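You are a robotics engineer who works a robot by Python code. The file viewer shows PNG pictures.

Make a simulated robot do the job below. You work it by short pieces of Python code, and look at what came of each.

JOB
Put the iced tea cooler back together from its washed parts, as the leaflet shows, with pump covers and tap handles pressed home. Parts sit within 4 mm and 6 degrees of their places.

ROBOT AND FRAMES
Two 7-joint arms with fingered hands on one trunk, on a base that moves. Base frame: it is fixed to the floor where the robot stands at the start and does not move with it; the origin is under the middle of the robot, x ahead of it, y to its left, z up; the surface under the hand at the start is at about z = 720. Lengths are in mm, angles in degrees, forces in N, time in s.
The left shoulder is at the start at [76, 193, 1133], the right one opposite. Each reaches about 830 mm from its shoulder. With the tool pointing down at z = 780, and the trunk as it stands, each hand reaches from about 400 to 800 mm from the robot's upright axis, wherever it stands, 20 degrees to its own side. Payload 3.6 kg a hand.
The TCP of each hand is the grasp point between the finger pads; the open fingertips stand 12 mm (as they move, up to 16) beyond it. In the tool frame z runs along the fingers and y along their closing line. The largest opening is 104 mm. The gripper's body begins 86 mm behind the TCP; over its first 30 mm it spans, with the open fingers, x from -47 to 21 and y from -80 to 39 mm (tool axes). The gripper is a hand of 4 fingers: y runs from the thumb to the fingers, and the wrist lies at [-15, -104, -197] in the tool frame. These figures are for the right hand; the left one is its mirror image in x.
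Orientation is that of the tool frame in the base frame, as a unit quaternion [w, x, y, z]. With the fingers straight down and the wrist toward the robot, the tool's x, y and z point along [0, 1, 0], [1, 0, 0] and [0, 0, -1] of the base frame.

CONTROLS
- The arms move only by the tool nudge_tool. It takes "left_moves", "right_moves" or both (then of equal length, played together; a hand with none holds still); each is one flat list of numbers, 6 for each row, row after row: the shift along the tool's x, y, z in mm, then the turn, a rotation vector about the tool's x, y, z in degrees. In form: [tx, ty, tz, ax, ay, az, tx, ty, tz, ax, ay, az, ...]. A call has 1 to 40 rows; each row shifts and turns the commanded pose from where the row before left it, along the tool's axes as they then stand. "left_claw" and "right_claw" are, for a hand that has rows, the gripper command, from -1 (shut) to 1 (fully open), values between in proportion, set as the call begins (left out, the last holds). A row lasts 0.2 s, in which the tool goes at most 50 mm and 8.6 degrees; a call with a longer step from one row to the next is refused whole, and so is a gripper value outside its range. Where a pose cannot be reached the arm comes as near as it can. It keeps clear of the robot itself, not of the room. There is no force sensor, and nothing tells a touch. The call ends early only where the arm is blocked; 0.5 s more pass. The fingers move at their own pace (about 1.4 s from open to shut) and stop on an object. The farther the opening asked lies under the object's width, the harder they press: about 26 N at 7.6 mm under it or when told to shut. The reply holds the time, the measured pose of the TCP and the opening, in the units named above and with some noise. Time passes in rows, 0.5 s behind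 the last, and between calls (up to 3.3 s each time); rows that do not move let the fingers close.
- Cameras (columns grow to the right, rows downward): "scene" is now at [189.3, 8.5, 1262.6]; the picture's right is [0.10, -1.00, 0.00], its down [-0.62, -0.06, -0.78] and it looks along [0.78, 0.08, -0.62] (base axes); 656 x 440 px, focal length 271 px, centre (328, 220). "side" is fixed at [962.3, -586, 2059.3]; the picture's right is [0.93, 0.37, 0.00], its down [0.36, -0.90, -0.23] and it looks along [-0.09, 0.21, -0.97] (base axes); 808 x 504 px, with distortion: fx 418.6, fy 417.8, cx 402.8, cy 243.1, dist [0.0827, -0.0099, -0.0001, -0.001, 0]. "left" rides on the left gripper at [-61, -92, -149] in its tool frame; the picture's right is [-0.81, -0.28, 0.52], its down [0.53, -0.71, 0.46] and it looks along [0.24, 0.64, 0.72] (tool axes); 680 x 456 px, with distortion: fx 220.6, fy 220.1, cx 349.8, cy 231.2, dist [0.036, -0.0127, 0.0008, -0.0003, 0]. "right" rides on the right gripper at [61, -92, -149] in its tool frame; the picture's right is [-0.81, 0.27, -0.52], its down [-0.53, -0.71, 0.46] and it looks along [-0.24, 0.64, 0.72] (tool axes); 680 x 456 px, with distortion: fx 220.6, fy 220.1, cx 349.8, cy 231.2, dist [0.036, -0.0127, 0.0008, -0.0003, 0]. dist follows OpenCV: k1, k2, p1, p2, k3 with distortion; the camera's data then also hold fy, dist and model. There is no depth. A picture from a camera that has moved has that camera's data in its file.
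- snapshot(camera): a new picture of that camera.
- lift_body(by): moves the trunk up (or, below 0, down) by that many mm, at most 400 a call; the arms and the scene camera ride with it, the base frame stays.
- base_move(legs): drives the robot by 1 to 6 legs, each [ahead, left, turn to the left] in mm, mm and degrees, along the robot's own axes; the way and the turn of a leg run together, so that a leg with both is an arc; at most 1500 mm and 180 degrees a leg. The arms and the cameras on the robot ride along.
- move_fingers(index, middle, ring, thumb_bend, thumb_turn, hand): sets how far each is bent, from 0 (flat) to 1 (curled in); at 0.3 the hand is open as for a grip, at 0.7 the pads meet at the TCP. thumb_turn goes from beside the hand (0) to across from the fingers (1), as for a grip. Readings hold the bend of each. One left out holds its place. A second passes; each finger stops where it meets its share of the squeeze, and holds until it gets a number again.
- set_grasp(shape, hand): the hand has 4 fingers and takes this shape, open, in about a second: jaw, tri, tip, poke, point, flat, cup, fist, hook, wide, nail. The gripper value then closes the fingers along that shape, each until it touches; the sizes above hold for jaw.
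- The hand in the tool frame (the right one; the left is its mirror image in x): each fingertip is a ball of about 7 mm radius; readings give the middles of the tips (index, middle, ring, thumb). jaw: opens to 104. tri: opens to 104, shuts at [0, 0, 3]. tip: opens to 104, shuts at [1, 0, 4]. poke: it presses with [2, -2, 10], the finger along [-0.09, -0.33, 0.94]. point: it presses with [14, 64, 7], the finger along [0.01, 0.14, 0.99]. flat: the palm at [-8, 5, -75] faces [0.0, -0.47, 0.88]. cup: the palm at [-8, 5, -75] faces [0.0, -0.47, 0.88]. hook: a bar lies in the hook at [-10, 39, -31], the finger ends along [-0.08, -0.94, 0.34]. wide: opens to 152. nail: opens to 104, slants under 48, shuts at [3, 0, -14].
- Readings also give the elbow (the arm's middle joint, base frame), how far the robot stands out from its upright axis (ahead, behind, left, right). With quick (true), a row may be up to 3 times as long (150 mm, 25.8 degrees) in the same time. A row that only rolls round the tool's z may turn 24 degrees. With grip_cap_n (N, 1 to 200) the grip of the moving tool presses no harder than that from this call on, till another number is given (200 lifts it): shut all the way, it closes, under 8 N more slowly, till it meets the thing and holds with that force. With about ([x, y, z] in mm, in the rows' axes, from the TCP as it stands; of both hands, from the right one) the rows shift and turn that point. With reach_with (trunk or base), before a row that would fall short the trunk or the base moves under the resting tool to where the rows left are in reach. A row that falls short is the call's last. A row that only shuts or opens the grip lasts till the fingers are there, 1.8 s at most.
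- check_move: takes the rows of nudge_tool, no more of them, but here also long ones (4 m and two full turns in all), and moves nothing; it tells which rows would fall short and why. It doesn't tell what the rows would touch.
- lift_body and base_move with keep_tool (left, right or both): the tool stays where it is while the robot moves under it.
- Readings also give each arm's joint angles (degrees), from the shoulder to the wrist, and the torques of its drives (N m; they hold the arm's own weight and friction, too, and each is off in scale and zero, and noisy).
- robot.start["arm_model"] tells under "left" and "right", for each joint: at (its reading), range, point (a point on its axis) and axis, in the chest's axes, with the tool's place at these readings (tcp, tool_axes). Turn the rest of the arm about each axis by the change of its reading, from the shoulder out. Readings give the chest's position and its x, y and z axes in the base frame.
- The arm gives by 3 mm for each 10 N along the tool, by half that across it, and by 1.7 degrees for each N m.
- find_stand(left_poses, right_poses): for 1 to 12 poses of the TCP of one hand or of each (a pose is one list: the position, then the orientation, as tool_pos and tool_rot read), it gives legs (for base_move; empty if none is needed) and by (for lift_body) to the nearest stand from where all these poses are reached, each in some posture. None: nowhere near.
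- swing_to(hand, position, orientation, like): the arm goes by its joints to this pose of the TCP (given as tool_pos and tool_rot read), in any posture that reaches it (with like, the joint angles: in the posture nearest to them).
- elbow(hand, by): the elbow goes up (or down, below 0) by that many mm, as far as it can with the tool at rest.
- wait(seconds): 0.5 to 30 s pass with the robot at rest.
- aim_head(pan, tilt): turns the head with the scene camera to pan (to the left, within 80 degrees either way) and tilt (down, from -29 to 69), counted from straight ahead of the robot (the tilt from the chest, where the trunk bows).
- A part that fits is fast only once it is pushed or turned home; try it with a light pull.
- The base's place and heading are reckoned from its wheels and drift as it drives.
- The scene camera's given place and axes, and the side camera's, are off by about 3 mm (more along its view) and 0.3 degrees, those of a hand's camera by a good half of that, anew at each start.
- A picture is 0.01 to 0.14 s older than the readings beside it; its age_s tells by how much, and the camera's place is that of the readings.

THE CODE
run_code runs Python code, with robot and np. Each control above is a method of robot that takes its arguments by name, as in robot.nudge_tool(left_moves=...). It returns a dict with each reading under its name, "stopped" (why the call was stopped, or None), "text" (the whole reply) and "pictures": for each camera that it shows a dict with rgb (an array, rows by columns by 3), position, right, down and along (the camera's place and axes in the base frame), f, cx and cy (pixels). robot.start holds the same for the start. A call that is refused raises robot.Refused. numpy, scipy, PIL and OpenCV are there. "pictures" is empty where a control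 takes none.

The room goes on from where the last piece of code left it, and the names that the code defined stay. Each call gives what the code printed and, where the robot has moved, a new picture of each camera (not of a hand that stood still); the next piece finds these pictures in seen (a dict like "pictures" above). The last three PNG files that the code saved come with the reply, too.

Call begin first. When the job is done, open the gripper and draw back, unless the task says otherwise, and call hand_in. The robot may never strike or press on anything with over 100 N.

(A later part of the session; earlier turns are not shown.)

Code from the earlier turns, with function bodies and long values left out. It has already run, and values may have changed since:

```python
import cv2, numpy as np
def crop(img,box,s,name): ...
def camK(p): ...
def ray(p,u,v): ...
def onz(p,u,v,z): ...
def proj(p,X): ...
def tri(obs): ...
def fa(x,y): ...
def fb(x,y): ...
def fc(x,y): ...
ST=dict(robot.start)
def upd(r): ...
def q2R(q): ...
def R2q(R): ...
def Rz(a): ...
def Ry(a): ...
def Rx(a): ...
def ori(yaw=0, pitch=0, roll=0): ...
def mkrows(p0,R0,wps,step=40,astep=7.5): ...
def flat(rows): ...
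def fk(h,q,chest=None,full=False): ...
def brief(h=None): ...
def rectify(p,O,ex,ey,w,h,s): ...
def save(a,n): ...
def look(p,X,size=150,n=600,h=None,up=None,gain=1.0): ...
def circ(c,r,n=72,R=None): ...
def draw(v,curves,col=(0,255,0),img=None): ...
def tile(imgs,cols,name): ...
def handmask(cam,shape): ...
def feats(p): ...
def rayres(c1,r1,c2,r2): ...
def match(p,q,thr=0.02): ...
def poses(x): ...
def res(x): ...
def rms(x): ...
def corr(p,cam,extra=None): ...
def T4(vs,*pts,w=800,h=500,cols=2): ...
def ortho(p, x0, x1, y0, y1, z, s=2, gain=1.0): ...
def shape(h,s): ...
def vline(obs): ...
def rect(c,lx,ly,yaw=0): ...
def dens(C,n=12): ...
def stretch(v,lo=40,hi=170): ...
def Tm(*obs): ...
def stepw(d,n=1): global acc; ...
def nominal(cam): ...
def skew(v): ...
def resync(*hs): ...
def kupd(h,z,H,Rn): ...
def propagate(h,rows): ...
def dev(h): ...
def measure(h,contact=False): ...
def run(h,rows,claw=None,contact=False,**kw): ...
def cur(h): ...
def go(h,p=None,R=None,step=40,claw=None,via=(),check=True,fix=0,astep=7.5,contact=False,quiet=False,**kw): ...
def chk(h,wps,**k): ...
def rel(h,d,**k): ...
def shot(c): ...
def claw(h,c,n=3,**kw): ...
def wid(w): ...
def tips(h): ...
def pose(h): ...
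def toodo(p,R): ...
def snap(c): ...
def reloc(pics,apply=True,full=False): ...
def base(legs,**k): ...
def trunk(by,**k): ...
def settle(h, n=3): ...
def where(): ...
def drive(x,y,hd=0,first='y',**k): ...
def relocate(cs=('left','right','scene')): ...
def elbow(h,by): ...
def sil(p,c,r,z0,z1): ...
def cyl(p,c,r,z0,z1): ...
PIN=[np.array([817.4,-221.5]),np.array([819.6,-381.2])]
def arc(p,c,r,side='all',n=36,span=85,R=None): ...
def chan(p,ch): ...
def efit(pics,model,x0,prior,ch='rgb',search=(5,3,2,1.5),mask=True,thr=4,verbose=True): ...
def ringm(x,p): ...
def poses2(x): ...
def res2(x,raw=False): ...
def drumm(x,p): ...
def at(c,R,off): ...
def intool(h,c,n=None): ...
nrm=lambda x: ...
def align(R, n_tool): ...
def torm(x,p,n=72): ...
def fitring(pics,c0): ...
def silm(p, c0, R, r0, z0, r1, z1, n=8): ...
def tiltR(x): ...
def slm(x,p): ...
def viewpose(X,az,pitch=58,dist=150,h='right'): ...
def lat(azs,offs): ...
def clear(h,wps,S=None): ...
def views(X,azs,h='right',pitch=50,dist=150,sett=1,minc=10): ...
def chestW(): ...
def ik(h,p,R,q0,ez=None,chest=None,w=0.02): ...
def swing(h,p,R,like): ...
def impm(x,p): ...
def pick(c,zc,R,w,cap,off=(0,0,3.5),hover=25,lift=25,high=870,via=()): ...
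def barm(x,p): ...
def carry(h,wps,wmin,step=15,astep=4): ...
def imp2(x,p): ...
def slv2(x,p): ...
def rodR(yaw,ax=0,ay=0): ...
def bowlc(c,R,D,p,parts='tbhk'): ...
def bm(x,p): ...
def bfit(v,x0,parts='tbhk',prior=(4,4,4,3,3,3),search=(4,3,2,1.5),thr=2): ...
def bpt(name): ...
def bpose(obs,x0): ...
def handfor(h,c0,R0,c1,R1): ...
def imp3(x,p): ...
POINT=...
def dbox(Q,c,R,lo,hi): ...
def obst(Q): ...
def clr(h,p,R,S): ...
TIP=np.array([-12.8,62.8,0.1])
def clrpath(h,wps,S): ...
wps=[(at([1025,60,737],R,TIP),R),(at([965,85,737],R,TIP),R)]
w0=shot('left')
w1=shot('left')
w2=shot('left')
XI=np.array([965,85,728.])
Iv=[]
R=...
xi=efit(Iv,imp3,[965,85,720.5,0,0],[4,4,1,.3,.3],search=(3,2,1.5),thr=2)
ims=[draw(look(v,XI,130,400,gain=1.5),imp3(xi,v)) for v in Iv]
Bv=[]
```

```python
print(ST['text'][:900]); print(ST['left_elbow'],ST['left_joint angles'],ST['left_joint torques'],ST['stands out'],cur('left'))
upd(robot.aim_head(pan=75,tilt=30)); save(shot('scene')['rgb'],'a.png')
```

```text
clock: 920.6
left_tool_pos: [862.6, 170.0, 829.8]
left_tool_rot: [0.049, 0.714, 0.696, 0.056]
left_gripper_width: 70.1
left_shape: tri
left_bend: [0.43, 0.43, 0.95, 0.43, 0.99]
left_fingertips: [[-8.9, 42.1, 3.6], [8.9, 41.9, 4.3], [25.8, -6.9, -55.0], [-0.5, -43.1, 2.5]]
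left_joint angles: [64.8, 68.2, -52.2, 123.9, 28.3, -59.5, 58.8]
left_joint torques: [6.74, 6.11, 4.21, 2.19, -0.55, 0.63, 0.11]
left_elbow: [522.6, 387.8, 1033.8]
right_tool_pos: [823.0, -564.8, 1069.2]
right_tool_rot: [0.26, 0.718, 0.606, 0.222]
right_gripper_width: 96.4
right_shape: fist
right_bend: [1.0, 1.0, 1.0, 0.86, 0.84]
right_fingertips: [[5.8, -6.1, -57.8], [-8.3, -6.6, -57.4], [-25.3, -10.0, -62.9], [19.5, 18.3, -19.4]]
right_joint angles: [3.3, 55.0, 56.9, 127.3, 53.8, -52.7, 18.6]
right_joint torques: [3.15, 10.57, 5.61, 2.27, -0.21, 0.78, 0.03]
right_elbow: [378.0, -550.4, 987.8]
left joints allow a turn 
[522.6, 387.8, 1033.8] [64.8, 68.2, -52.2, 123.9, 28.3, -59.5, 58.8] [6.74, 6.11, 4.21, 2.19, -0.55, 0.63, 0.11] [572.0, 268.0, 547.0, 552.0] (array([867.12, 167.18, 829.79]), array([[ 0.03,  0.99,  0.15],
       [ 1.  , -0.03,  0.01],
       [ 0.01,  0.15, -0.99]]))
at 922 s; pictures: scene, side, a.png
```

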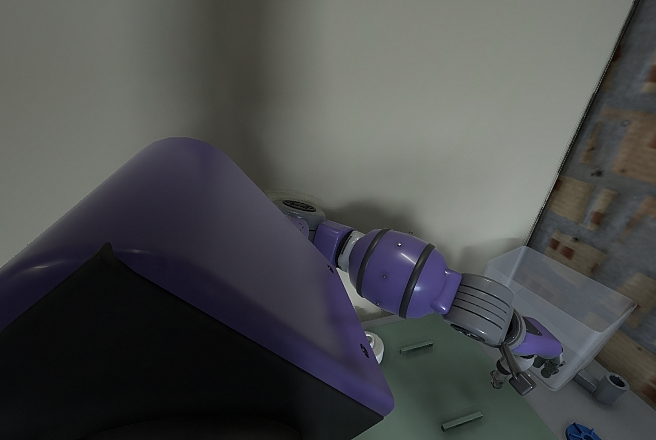

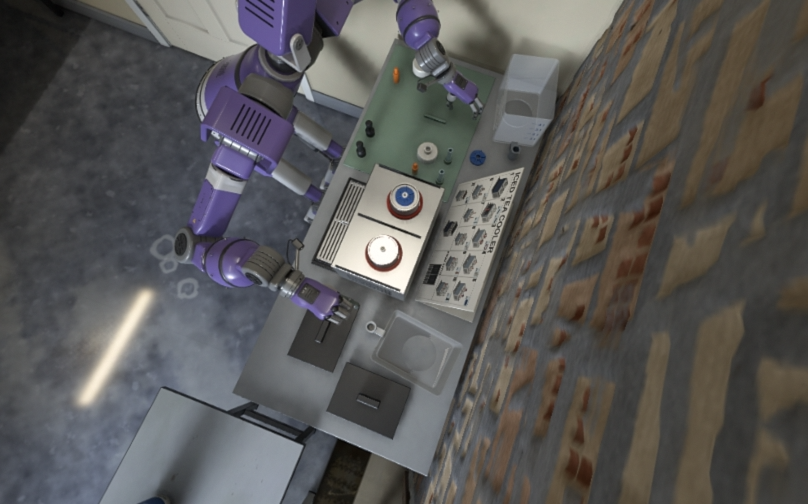

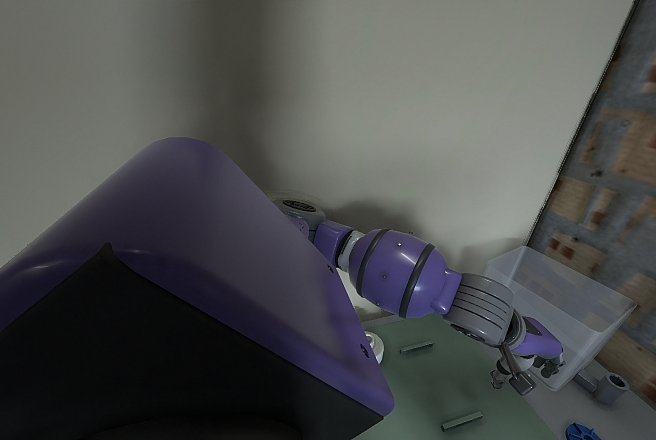

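```python
upd(robot.aim_head(pan=10,tilt=42))
base([[0,-20,0]]); rel('left',[10,0,50]); base([[-50,-40,0]]); relocate()
print(ST['left_elbow'],ST['stands out'],cur('left')[0],cur('right')[0])
Bv=[]
for p,R in (([790,200,830],ori(-20,5)),([760,210,830],ori(20,5))):
    go('left',p,R,step=25,astep=5); settle('left',2); Bv.append(shot('left')); print(ST['left_elbow'],ST['stands out'])
tile([ortho(v,720,840,110,215,736.5,5,1.3) for v in Bv],2,'b.png')
```

```text
base None [355.7, -110.1, 0.4]
go left est [877.   147.74 879.89] meas-est [-0.18  0.29 -0.  ] [ 0.  0. -0.] w 70.1
base None [308.6, -151.3, 0.3]
left 4249; right 3459; scene 5912; reloc [-0.43 -0.17  0.01  0.   -0.   -0.  ] med px 0.15 0.14
where [ 310.9  -151.73    0.02]
[485.2, 328.6, 1045.2] [583.0, 268.0, 549.0, 551.0] [829.05 106.03 880.31] [ 773.58 -626.99 1070.85]
go left est [789.94 199.66 830.19] meas-est [-0.09 -0.37  0.2 ] [ 0.02 -0.08 -0.08] w 70.1
[420.2, 355.0, 1111.3] [548.0, 268.0, 566.0, 551.0]
go left est [759.76 209.29 830.14] meas-est [-0.26 -0.74  0.16] [-0.28 -0.13 -0.  ] w 70.1
[419.6, 354.3, 1106.1] [512.0, 268.0, 570.0, 551.0]
at 939 s; pictures: scene, right, left, side, b.png
```

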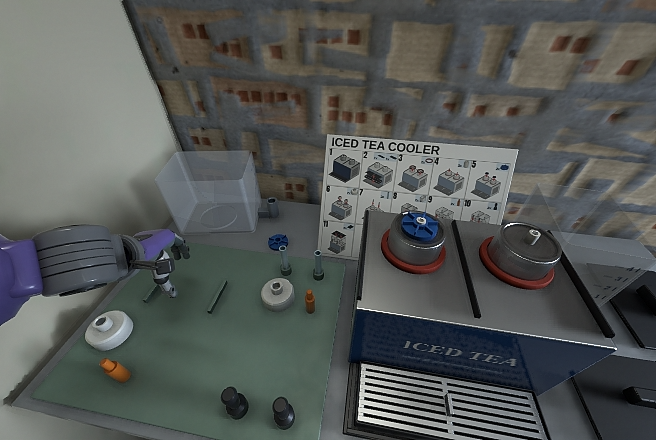

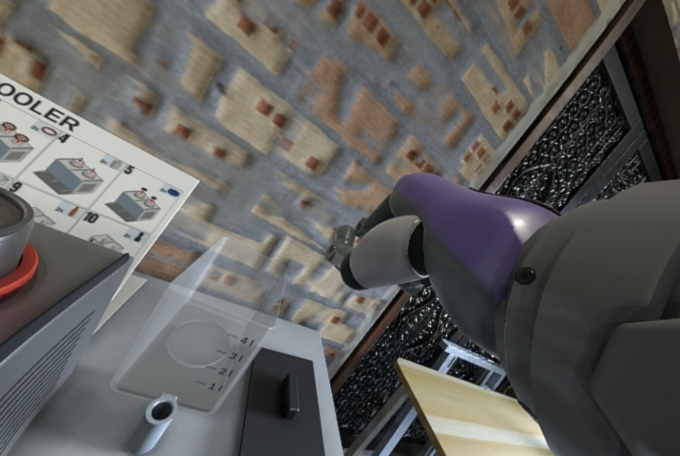

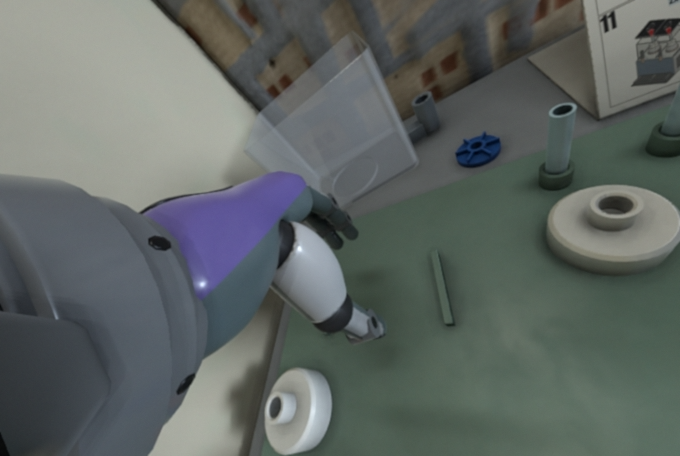

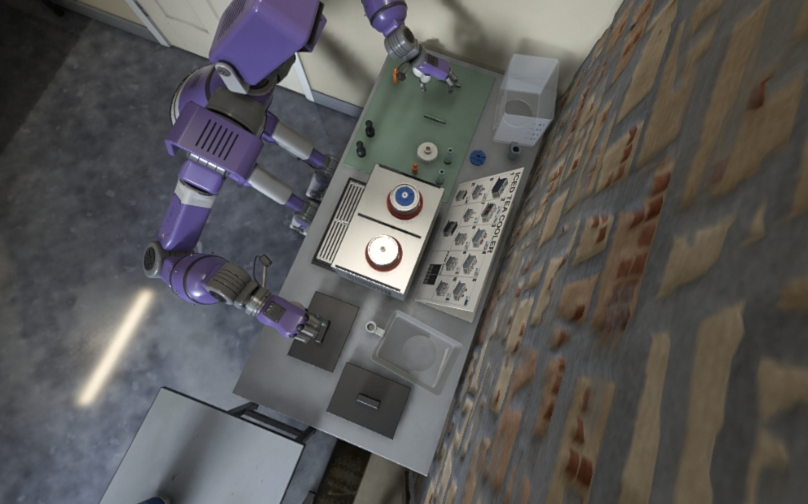

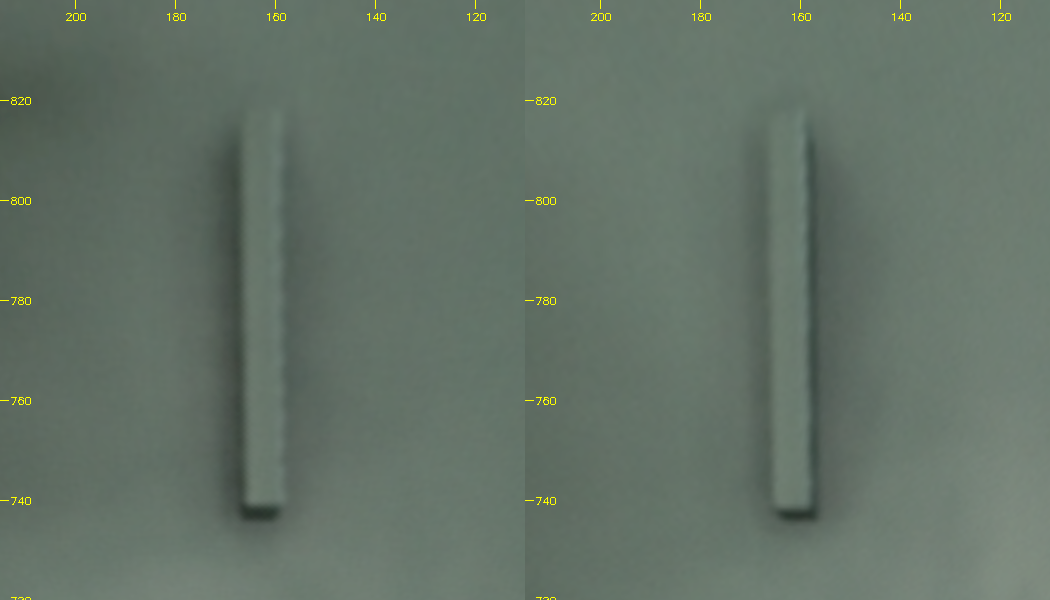

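```python
TRI=np.array([[8,42,3,8],[-9,42,3,8],[0,-43,3,8],[12,52,-25,10],[-10,52,-25,10],[12,45,-65,13],[-10,45,-65,13],[-28,32,-42,16],[-28,22,-75,20],[0,-55,-20,13],[0,-50,-55,22],[0,-40,-85,22],[-20,-10,-90,30],[-12,-45,-120,38],[-15,-70,-155,45],[-15,-104,-197,52],[61,-92,-149,24],[30,-100,-175,20]],float)
R1=ori(-40,0); g=at([xi[0],xi[1],727.6],R1,[0,0,3.5])
print(clrpath('left',[(np.array([g[0],g[1],850]),R1),(g,R1)],TRI))
print(chk('left',[(np.array([g[0],g[1],850]),R1),(g,R1),(np.array([778,162,760]),R1)])[:500])
```

```text
{'leaf': (60, 3), 'bowl1': (28, 12), 'tap1': (44, 7), 't1': (62, 11), 't2': (122, 5), 'cool': (191, 5)}
every row is in reach
left fingertips at the last pose, as now bent (base frame): [[800.0, 131.0, 756.0], [812.0, 145.0, 756.0], [784.0, 188.0, 815.0], [741.0, 192.0, 757.0]]
at 939 s; pictures: scene, side
```

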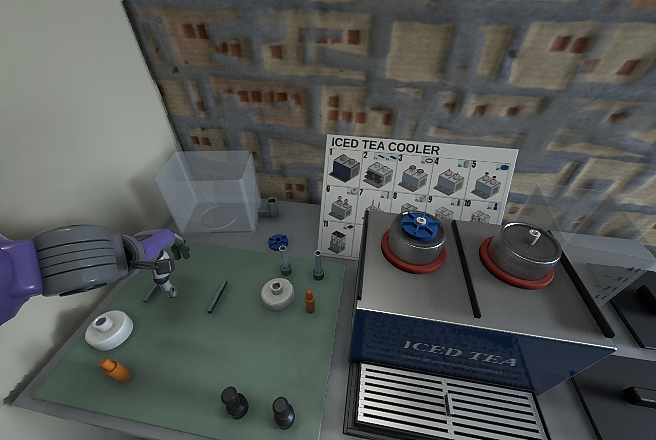

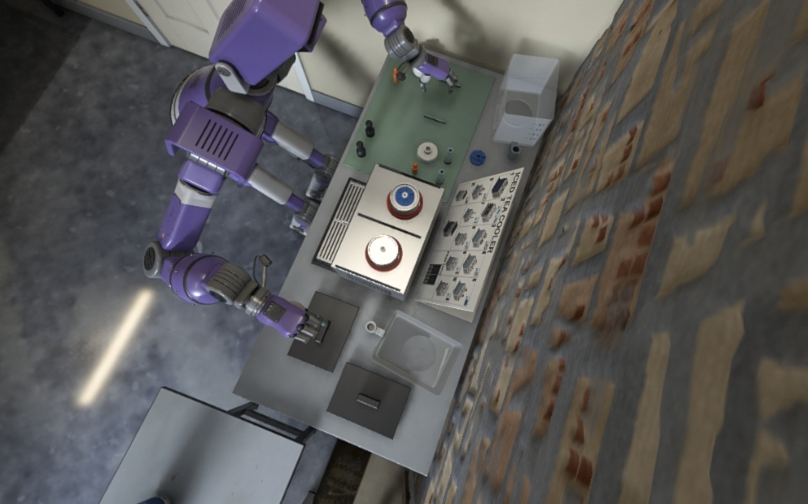

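```python
r4=pick(xi[:2],727.2,R1,68,5,high=840,lift=24,via=[(np.array([860,150,845.]),ori(-20,3))])
tile([look(r4[0],XI,130,400,gain=1.5),look(r4[1],XI,130,400,gain=1.5),look(r4[2],XI+[0,0,24],130,400,gain=1.5),look(r4[3],XI+[0,0,24],130,400,gain=1.5)],4,'a.png')
```

```text
[[-9.1, 40.6, 3.2], [8.4, 40.2, 4.4], [25.8, -6.9, -55.0], [-0.3, -41.3, 2.5]] [606.8, 214.6, 996.6]
go left est [964.94  84.44 730.7 ] meas-est [-0.06 -1.71  1.49] [ 0.04 -0.36  0.03] w 68.3
45.4 [[-9.3, 26.3, 3.9], [9.3, 27.4, 4.4], [25.5, -5.9, -60.0], [-0.2, -35.0, 3.9]] (array([ 0.04, -1.81,  1.69]), array([-0.01, -0.26,  0.03]))
go left est [965.21  84.29 754.68] meas-est [ 0.58 -0.38 -0.08] [ 0.17 -0.13  0.02] w 45.5
45.5 [[-9.3, 26.3, 3.9], [9.3, 27.4, 4.4], [25.4, -5.3, -63.2], [-0.2, -35.0, 3.9]]
at 950 s; pictures: scene, left, side, a.png
```

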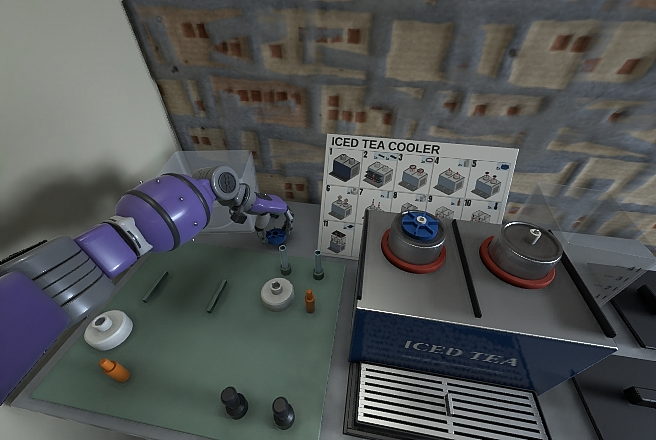

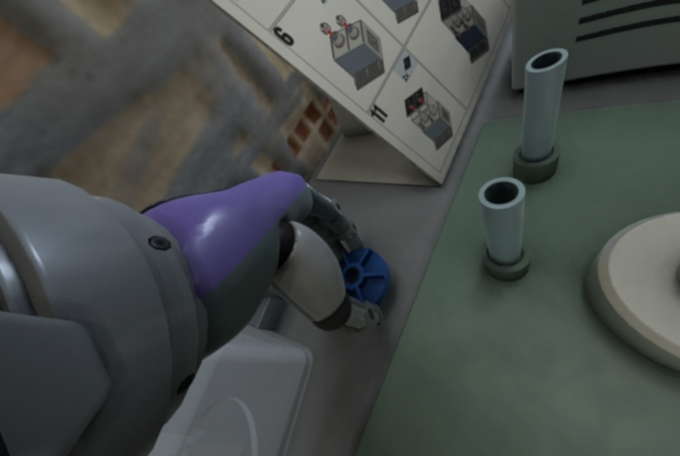

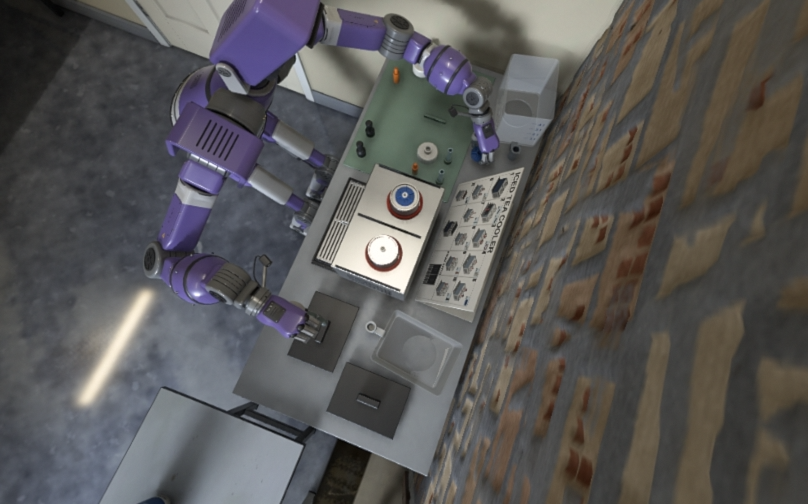

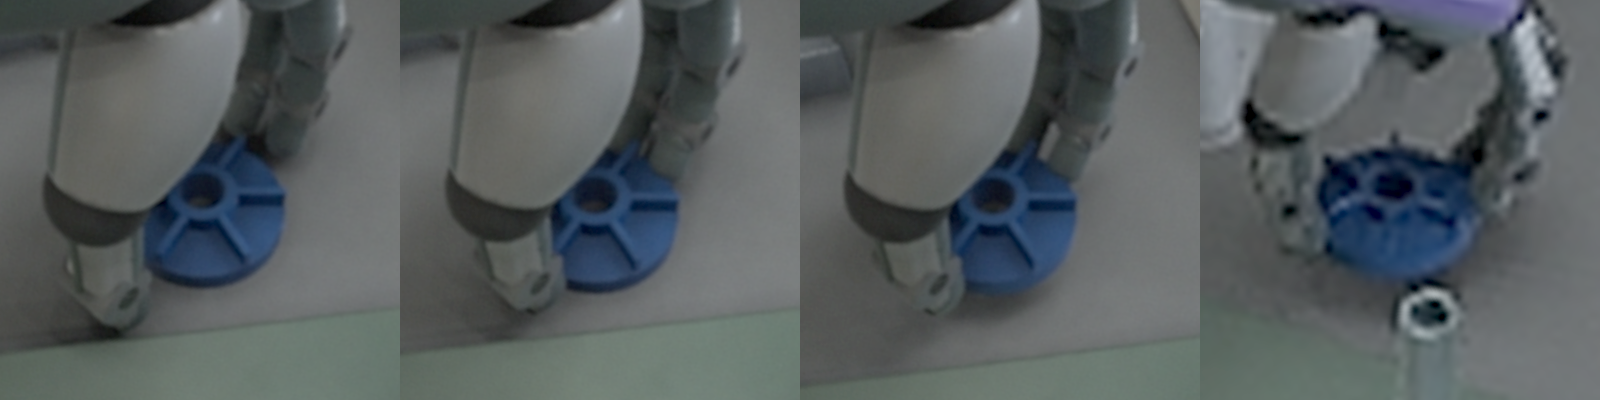

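```python
R1=ori(-45,0)
gb=at([778,162.2,744.5],R1,[0,-3.4,10.2])
o=carry('left',[(np.array([900,125,754.7]),ori(-42,0)),(gb,R1)],42,step=10,astep=2)
settle('left',1); v=shot('left'); sc=shot('scene')
def imp4(x,p):
    cx,cy,zb,ax,ay=x; R=tiltR(x); c=np.array([cx,cy,zb]); e=R[:,2]
    d=c-p['position']; a0=np.arctan2(d[1],d[0]); t=a0+np.radians(np.linspace(-165,-50,20))
    A=np.stack([27.1*np.cos(t),27.1*np.sin(t),0*t],1)@R.T
    return [c+A[:11],c+e*7.3+A[11:],arc(p,c+e*14,7.33,'all',n=14,R=R)]
xh=efit([v],imp4,[778,162.2,744.5,0,0],[3,3,1,2,2],search=(3,2,1.5),thr=2,mask=False)
bar=[np.array([[739,y,736.5],[818,y,736.5]]) for y in(158.2,166.2)]
tile([draw(look(q,[778,162,745],130,600,gain=1.5),imp4(xh,q)+bar) for q in (v,sc)],2,'a.png'); print(ST['stands out'])
```

```text
[899.4  124.92 754.57] 45.5 [[-9.3, 26.3, 3.9], [9.3, 27.4, 4.4], [-0.2, -35.0, 3.9]]
[781.25 159.55 755.12] 45.5 [[-9.3, 26.3, 3.9], [9.3, 27.4, 4.4], [-0.2, -35.0, 3.9]]
fit [778.07 163.59 744.53   1.87   0.26] n [45] med [0.16]
[526.0, 268.0, 552.0, 551.0]
at 956 s; pictures: scene, left, side, a.png
```

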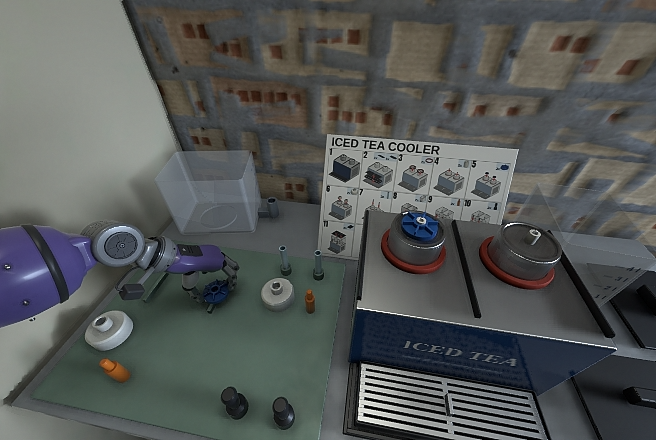

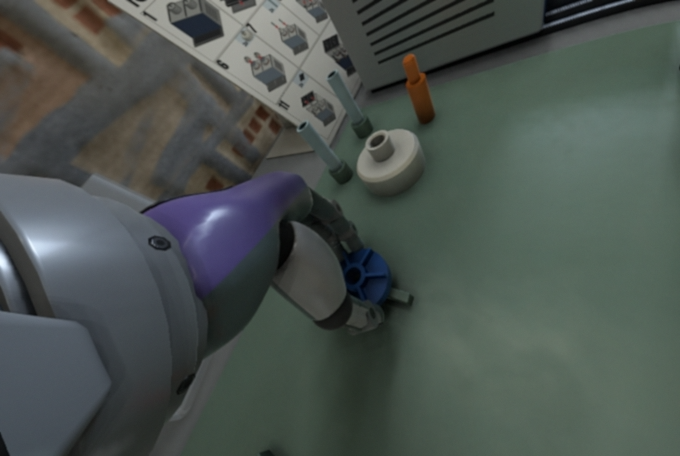

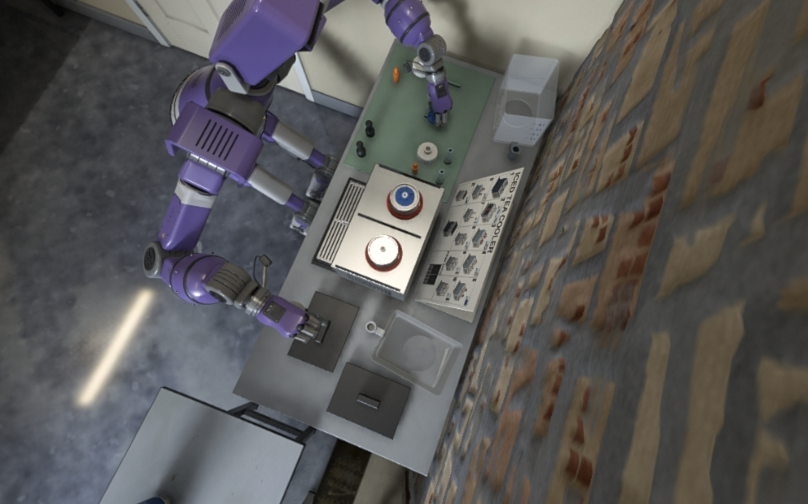

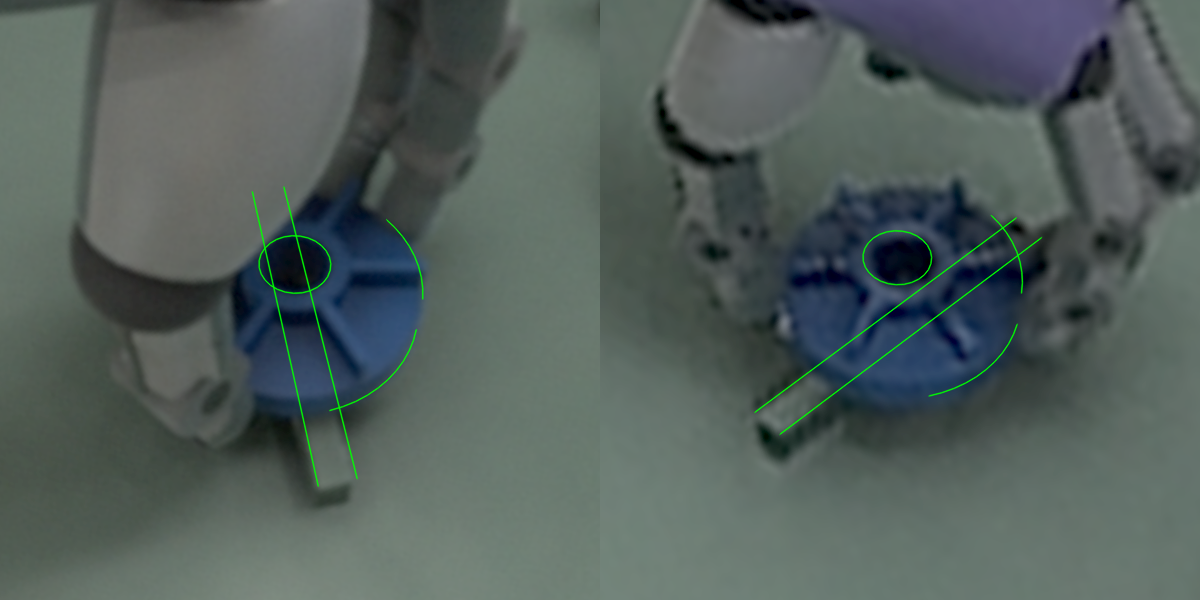

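```python
rel('left',[0,-0.9,-8.2],step=2,contact=True); a0=shot('left')
claw('left',wid(64),5,contact=True); a1=shot('left'); s1=shot('scene')
rel('left',[0,0,-3.6],step=2,contact=True); print(tips('left')[[0,1,3]])
tile([look(q,[778,162,740],130,500,gain=1.5) for q in (a0,a1,s1)],3,'a.png')
```

```text
go left est [781.28 158.86 747.05] meas-est [-1.32  1.58  1.44] [ 0.17 -0.04 -0.08] w 44.4
go left est [781.28 158.86 743.45] meas-est [-1.41  1.78  0.34] [ 0.02  0.03 -0.08] w 65.0
[[802.45 125.07 738.68]
 [815.14 137.26 738.96]
 [753.15 186.88 740.84]]
at 960 s; pictures: scene, left, side, a.png
```

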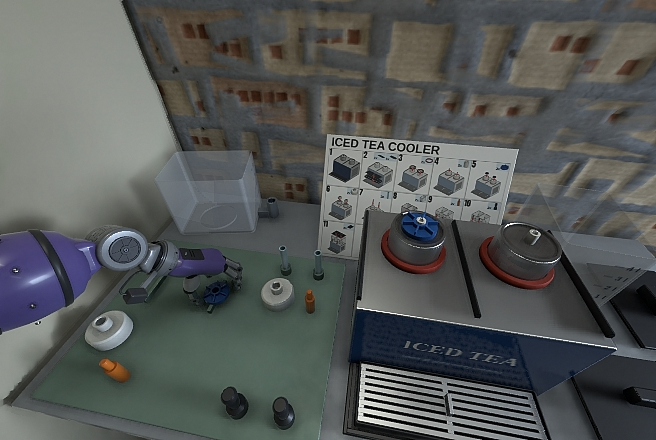

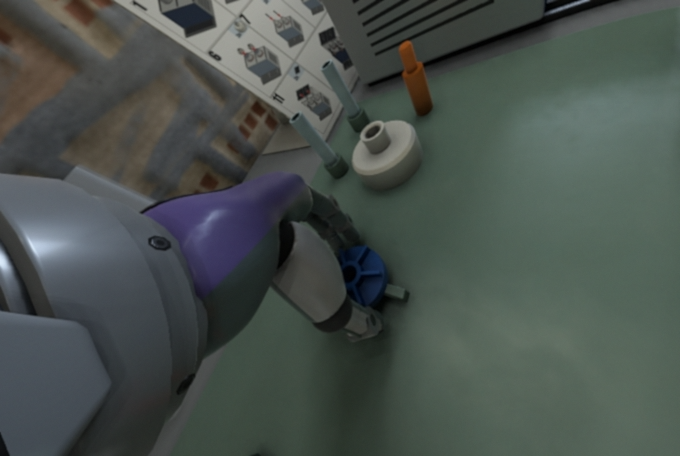

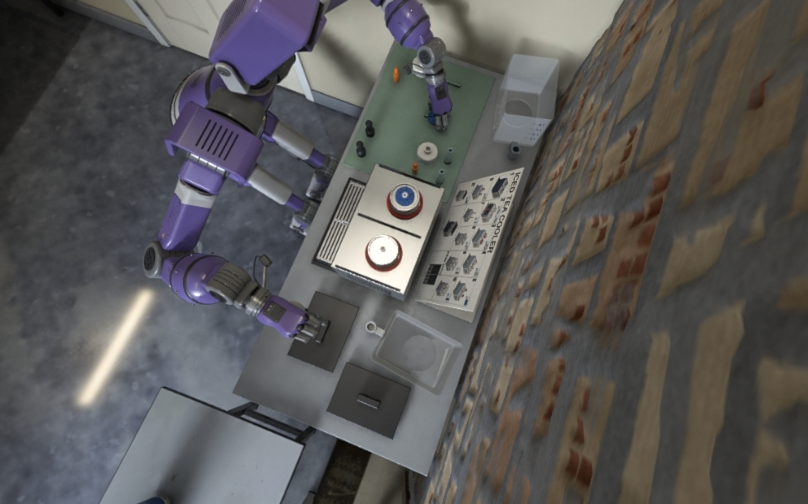

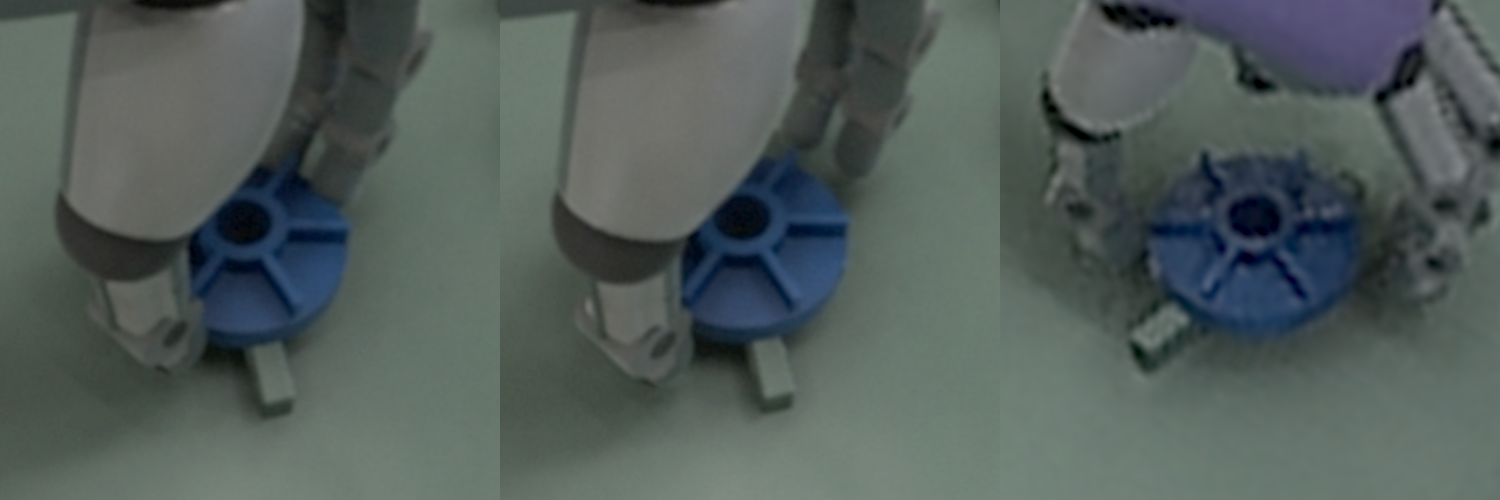

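```python
claw('left',-1,8,grip_cap_n=7,contact=True); print(ST['left_gripper_width'],ST['left_fingertips'])
a0=shot('left')
rel('left',[0,0,25],step=4); print(ST['left_gripper_width'],ST['left_fingertips'])
v=shot('left'); sc=shot('scene')
xh=efit([v],imp4,[778,162.2,761.5,0,0],[3,3,1,2,2],search=(3,2,1.5),thr=2,mask=False); print(intool('left',xh[:3],tiltR(xh)[:,2]))
tile([look(a0,[778,162,740],130,500,gain=1.5)]+[draw(look(q,[778,162,765],130,500,gain=1.5),imp4(xh,q)) for q in (v,sc)],3,'a.png')
```

```text
44.5 [[-8.9, 28.3, 3.8], [8.0, 29.6, 4.3], [24.8, -5.3, -65.3], [0.1, -31.7, 2.8]]
go left est [781.6  159.45 768.73] meas-est [0.87 1.57 0.76] [ 0.11  0.07 -0.07] w 44.5
44.5 [[-8.9, 28.3, 3.8], [8.0, 29.6, 4.3], [24.8, -5.3, -65.3], [0.1, -31.7, 2.8]]
fit [778.93 162.57 761.51  -1.46  -1.74] n [29] med [0.44]
(array([ 0.09, -3.96,  7.12]), array([-0.  , -0.04, -1.  ]))
at 964 s; pictures: scene, left, side, a.png
```

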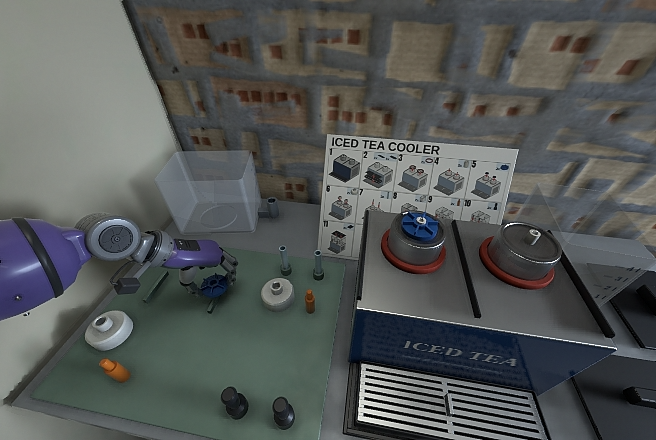

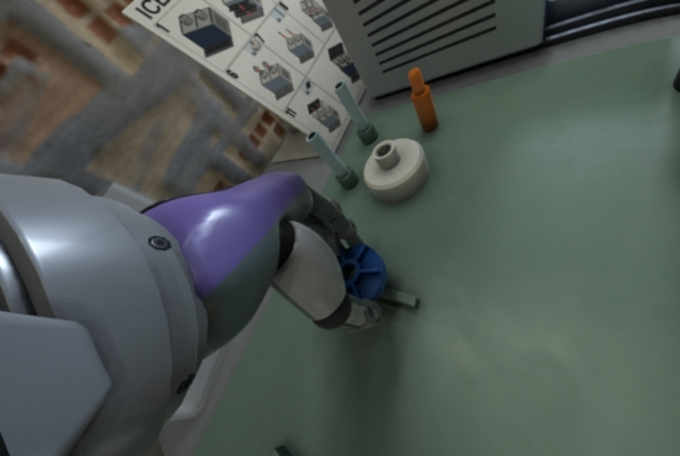

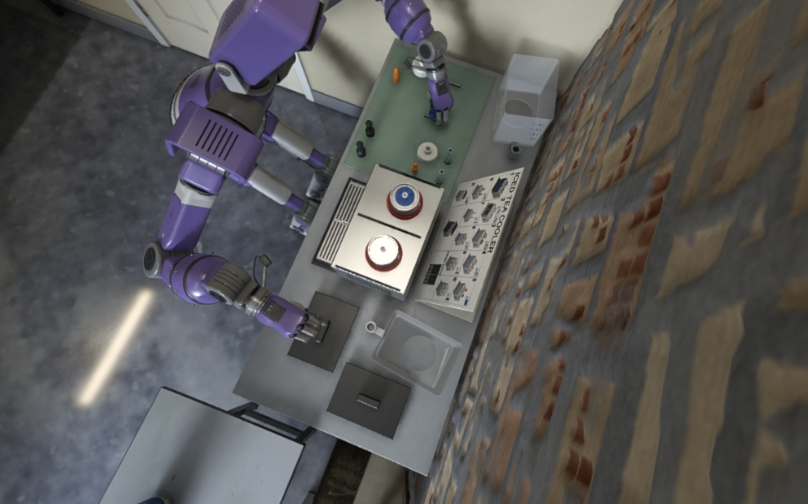

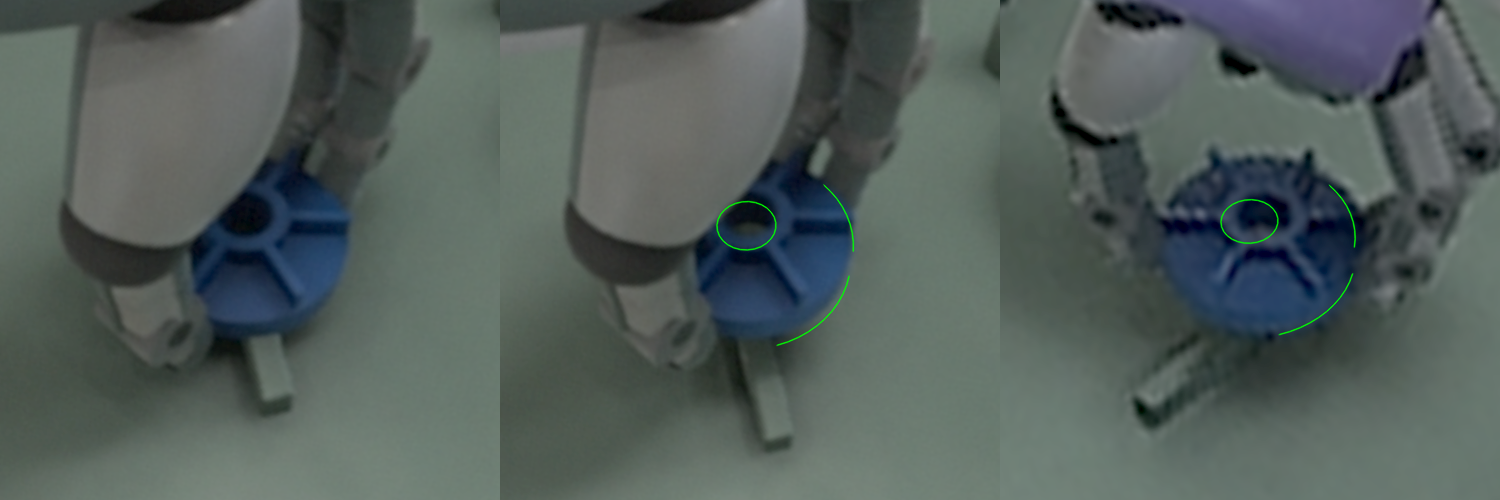

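```python
xh=efit([v,sc],imp4,[781,160,762.5,0,0],[3,3,1,2,2],search=(2,1.5),thr=2,mask=False); cT,nT=intool('left',xh[:3],tiltR(xh)[:,2]); print(cT,nT)
carry('left',[(np.array([800,140,860.]),R1)],42,step=12)
trunk(70); print(ST['left_gripper_width'])
carry('left',[(np.array([830,80,1040.]),R1)],42,step=12)
drive(262,-200,0,first='d'); relocate(); print(ST['left_gripper_width'],cur('left')[0],cur('right')[0])
R1=ori(-45,0.5)
print(chk('left',[(np.array([810,-200,1040.]),R1),(np.array([820.5,-382,1040.]),R1),(np.array([820.5,-382,983.]),R1)])[:400])
```

```text
fit [781.69 162.   761.76   1.15   0.72] n [42, 45] med [0.27, 0.2]
[ 1.65 -1.61  6.87] [-0.01  0.02 -1.  ]
[799.62 139.77 859.94] 44.5 [[-8.9, 28.3, 3.8], [8.0, 29.6, 4.3], [0.1, -31.7, 2.8]]
trunk None [352.0, -149.1, 1217.5] [-440.0, 96.0]
44.3
[ 829.06   80.94 1039.45] 44.9 [[-8.9, 28.3, 3.8], [8.0, 29.6, 4.3], [-1.2, -32.6, 2.5]]
base None [263.0, -196.6, 0.5]
left 3200; right 3409; scene 5021; reloc [-0.98 -0.76  0.   -0.   -0.    0.01] med px 0.16 0.12
where [ 264.21 -197.6     0.23]
44.3 [ 778.99   32.52 1039.74] [ 725.83 -676.58 1140.35]
every row is in reach
left fingertips at the last pose, as now bent (base frame): [[834.0, -405.0, 979.0], [847.0, -393.0, 979.0], [835.0, -358.0, 1049.0], [797.0, -355.0, 979.0]]
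at 976 s; pictures: scene, right, left, side
```

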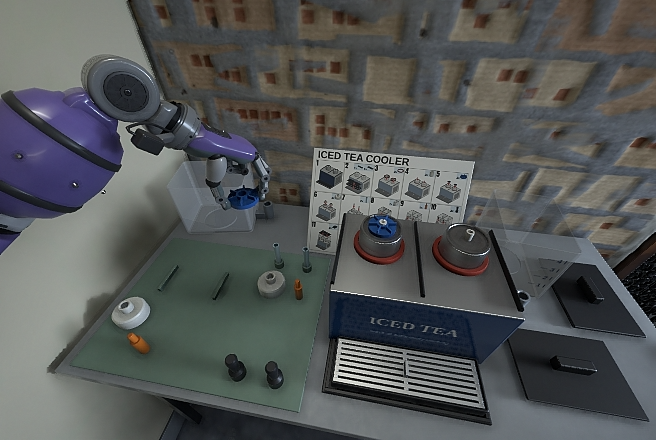

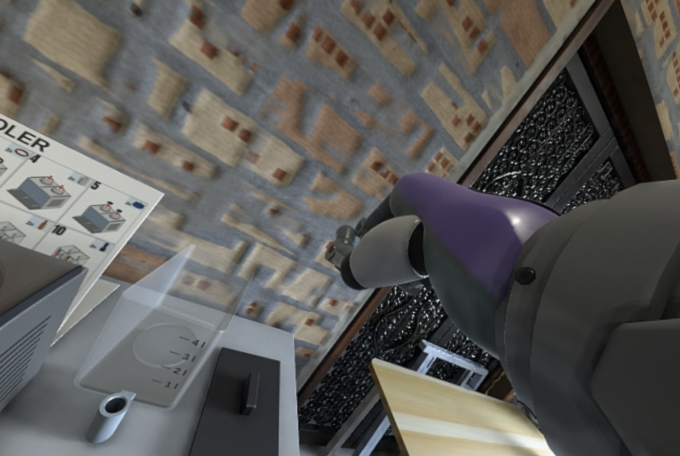

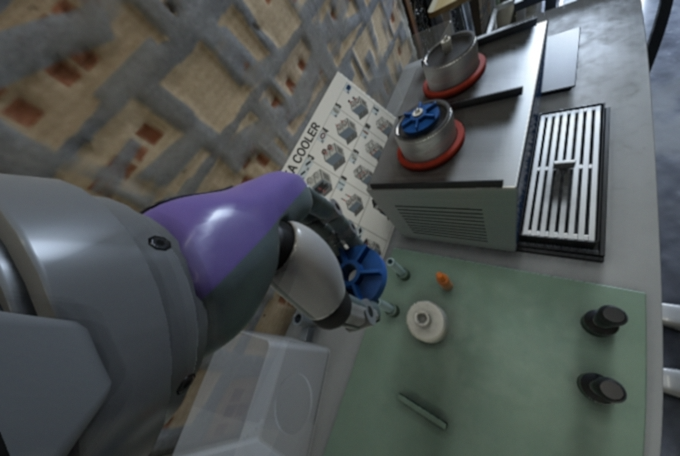

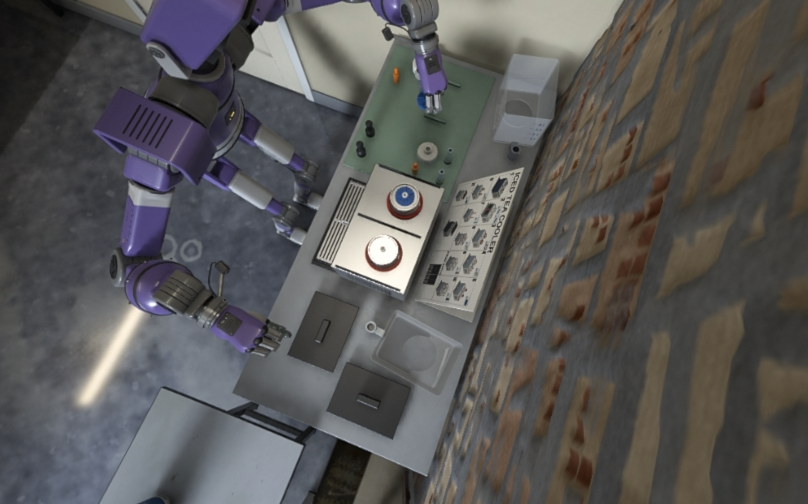

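```python
tgt=at([PIN[1][0]+0.5,PIN[1][1],998],R1,[1,-1.3,6.9])
carry('left',[(np.array([800,-100,1040.]),R1),(np.array([810,-250,1040.]),R1),(tgt+[0,0,30],R1),(tgt,R1)],42,step=15)
X=np.array([PIN[1][0]+0.5,PIN[1][1],992])
p,R=viewpose(X,35,50,150); print(p, clear('right',[(p+[0,-60,40],R),(p,R)]))
go('right',p+[0,-60,40],R)
vs=views(X,(35,5,65))
tile([look(v,X,80,530,gain=1.3) for v in vs],3,'a.png'); print(cur('left')[0])
```

```text
[ 800.33 -100.16 1040.17] 44.3 [[-8.9, 28.3, 3.8], [8.0, 29.6, 4.3], [-0.3, -33.4, 2.5]]
[ 812.04 -249.66 1039.66] 44.4 [[-8.9, 28.3, 3.8], [8.9, 28.9, 3.9], [-1.9, -32.6, 3.0]]
[ 819.44 -383.86 1035.81] 44.6 [[-8.9, 28.3, 3.8], [8.9, 28.9, 3.9], [0.7, -31.7, 3.6]]
[ 820.12 -382.14 1004.44] 44.6 [[-8.9, 28.3, 3.8], [8.9, 28.9, 3.9], [0.7, -31.7, 3.6]]
[ 884.82 -508.77 1026.17] 82.79843224792104
go right est [ 885.51 -568.81 1065.73] meas-est [ 0.55 -0.03 -0.33] [-0.04  0.01  0.07] w 96.4
clear 83; clear 79; clear 69; [100.9, 60.4, -95.6, 76.8, 38.8, 22.4, 45.2] [498.9, -645.1, 1164.2]
[ 820.12 -382.14 1004.44]
at 994 s; pictures: scene, right, left, side, a.png
```

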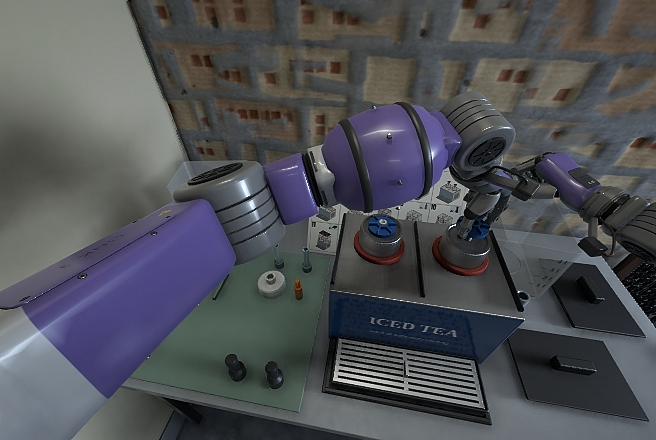

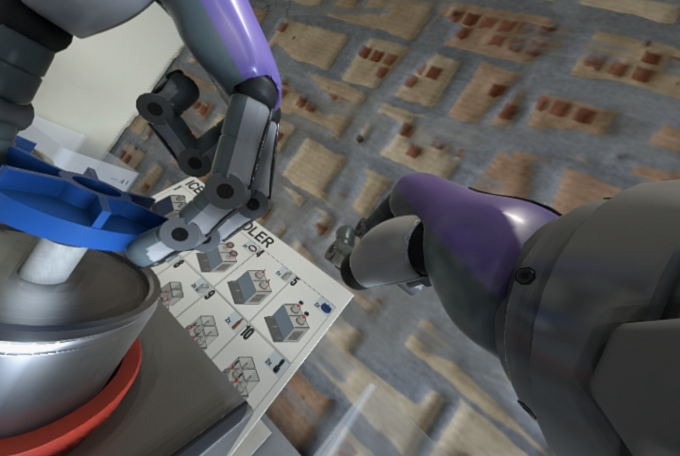

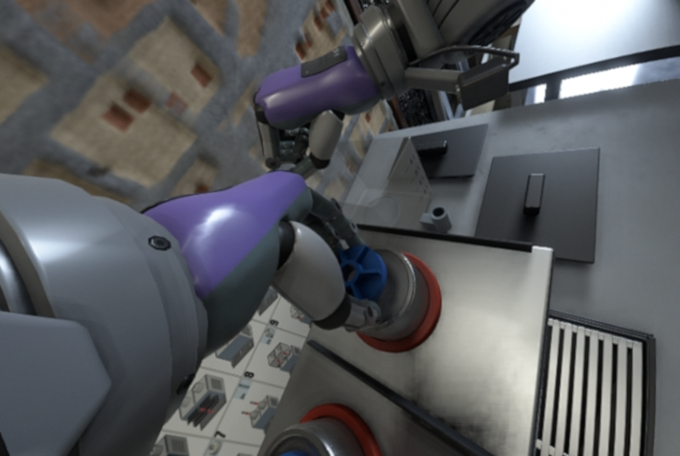

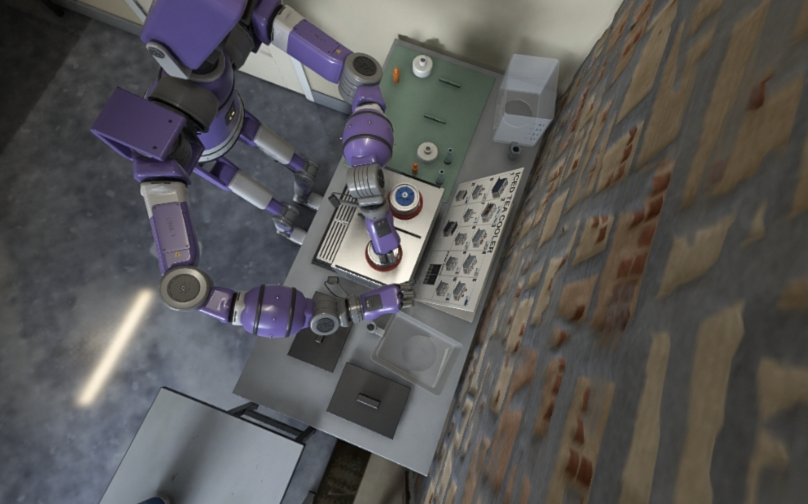

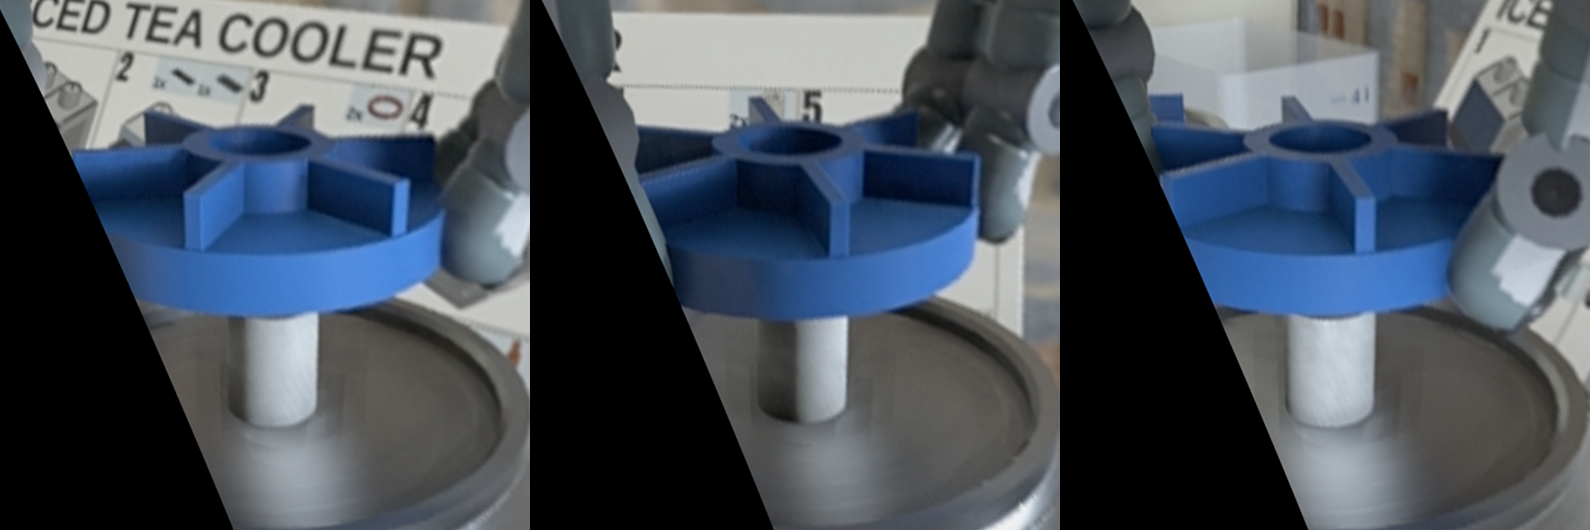

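```python
d=lat((35,5,65),(-2,-2,-1.65)); print(d)
rel('left',[-d[0]*0.9,-d[1]*0.9,-6],step=3)
vs=views(X,(65,5))
tile([look(v,X,80,530,gain=1.3) for v in vs],2,'a.png'); print(cur('left')[0])
```

```text
[-0.9   1.89]
go left est [ 820.64 -383.65  998.31] meas-est [-0.9   0.63 -0.41] [ 0.07  0.03 -0.15] w 43.9
clear 83; clear 68; [28.0, 12.5, 3.7, 127.3, -25.6, -52.8, 30.5] [373.6, -458.9, 909.9]
[ 820.64 -383.65  998.31]
at 1001 s; pictures: scene, right, left, side, a.png
```

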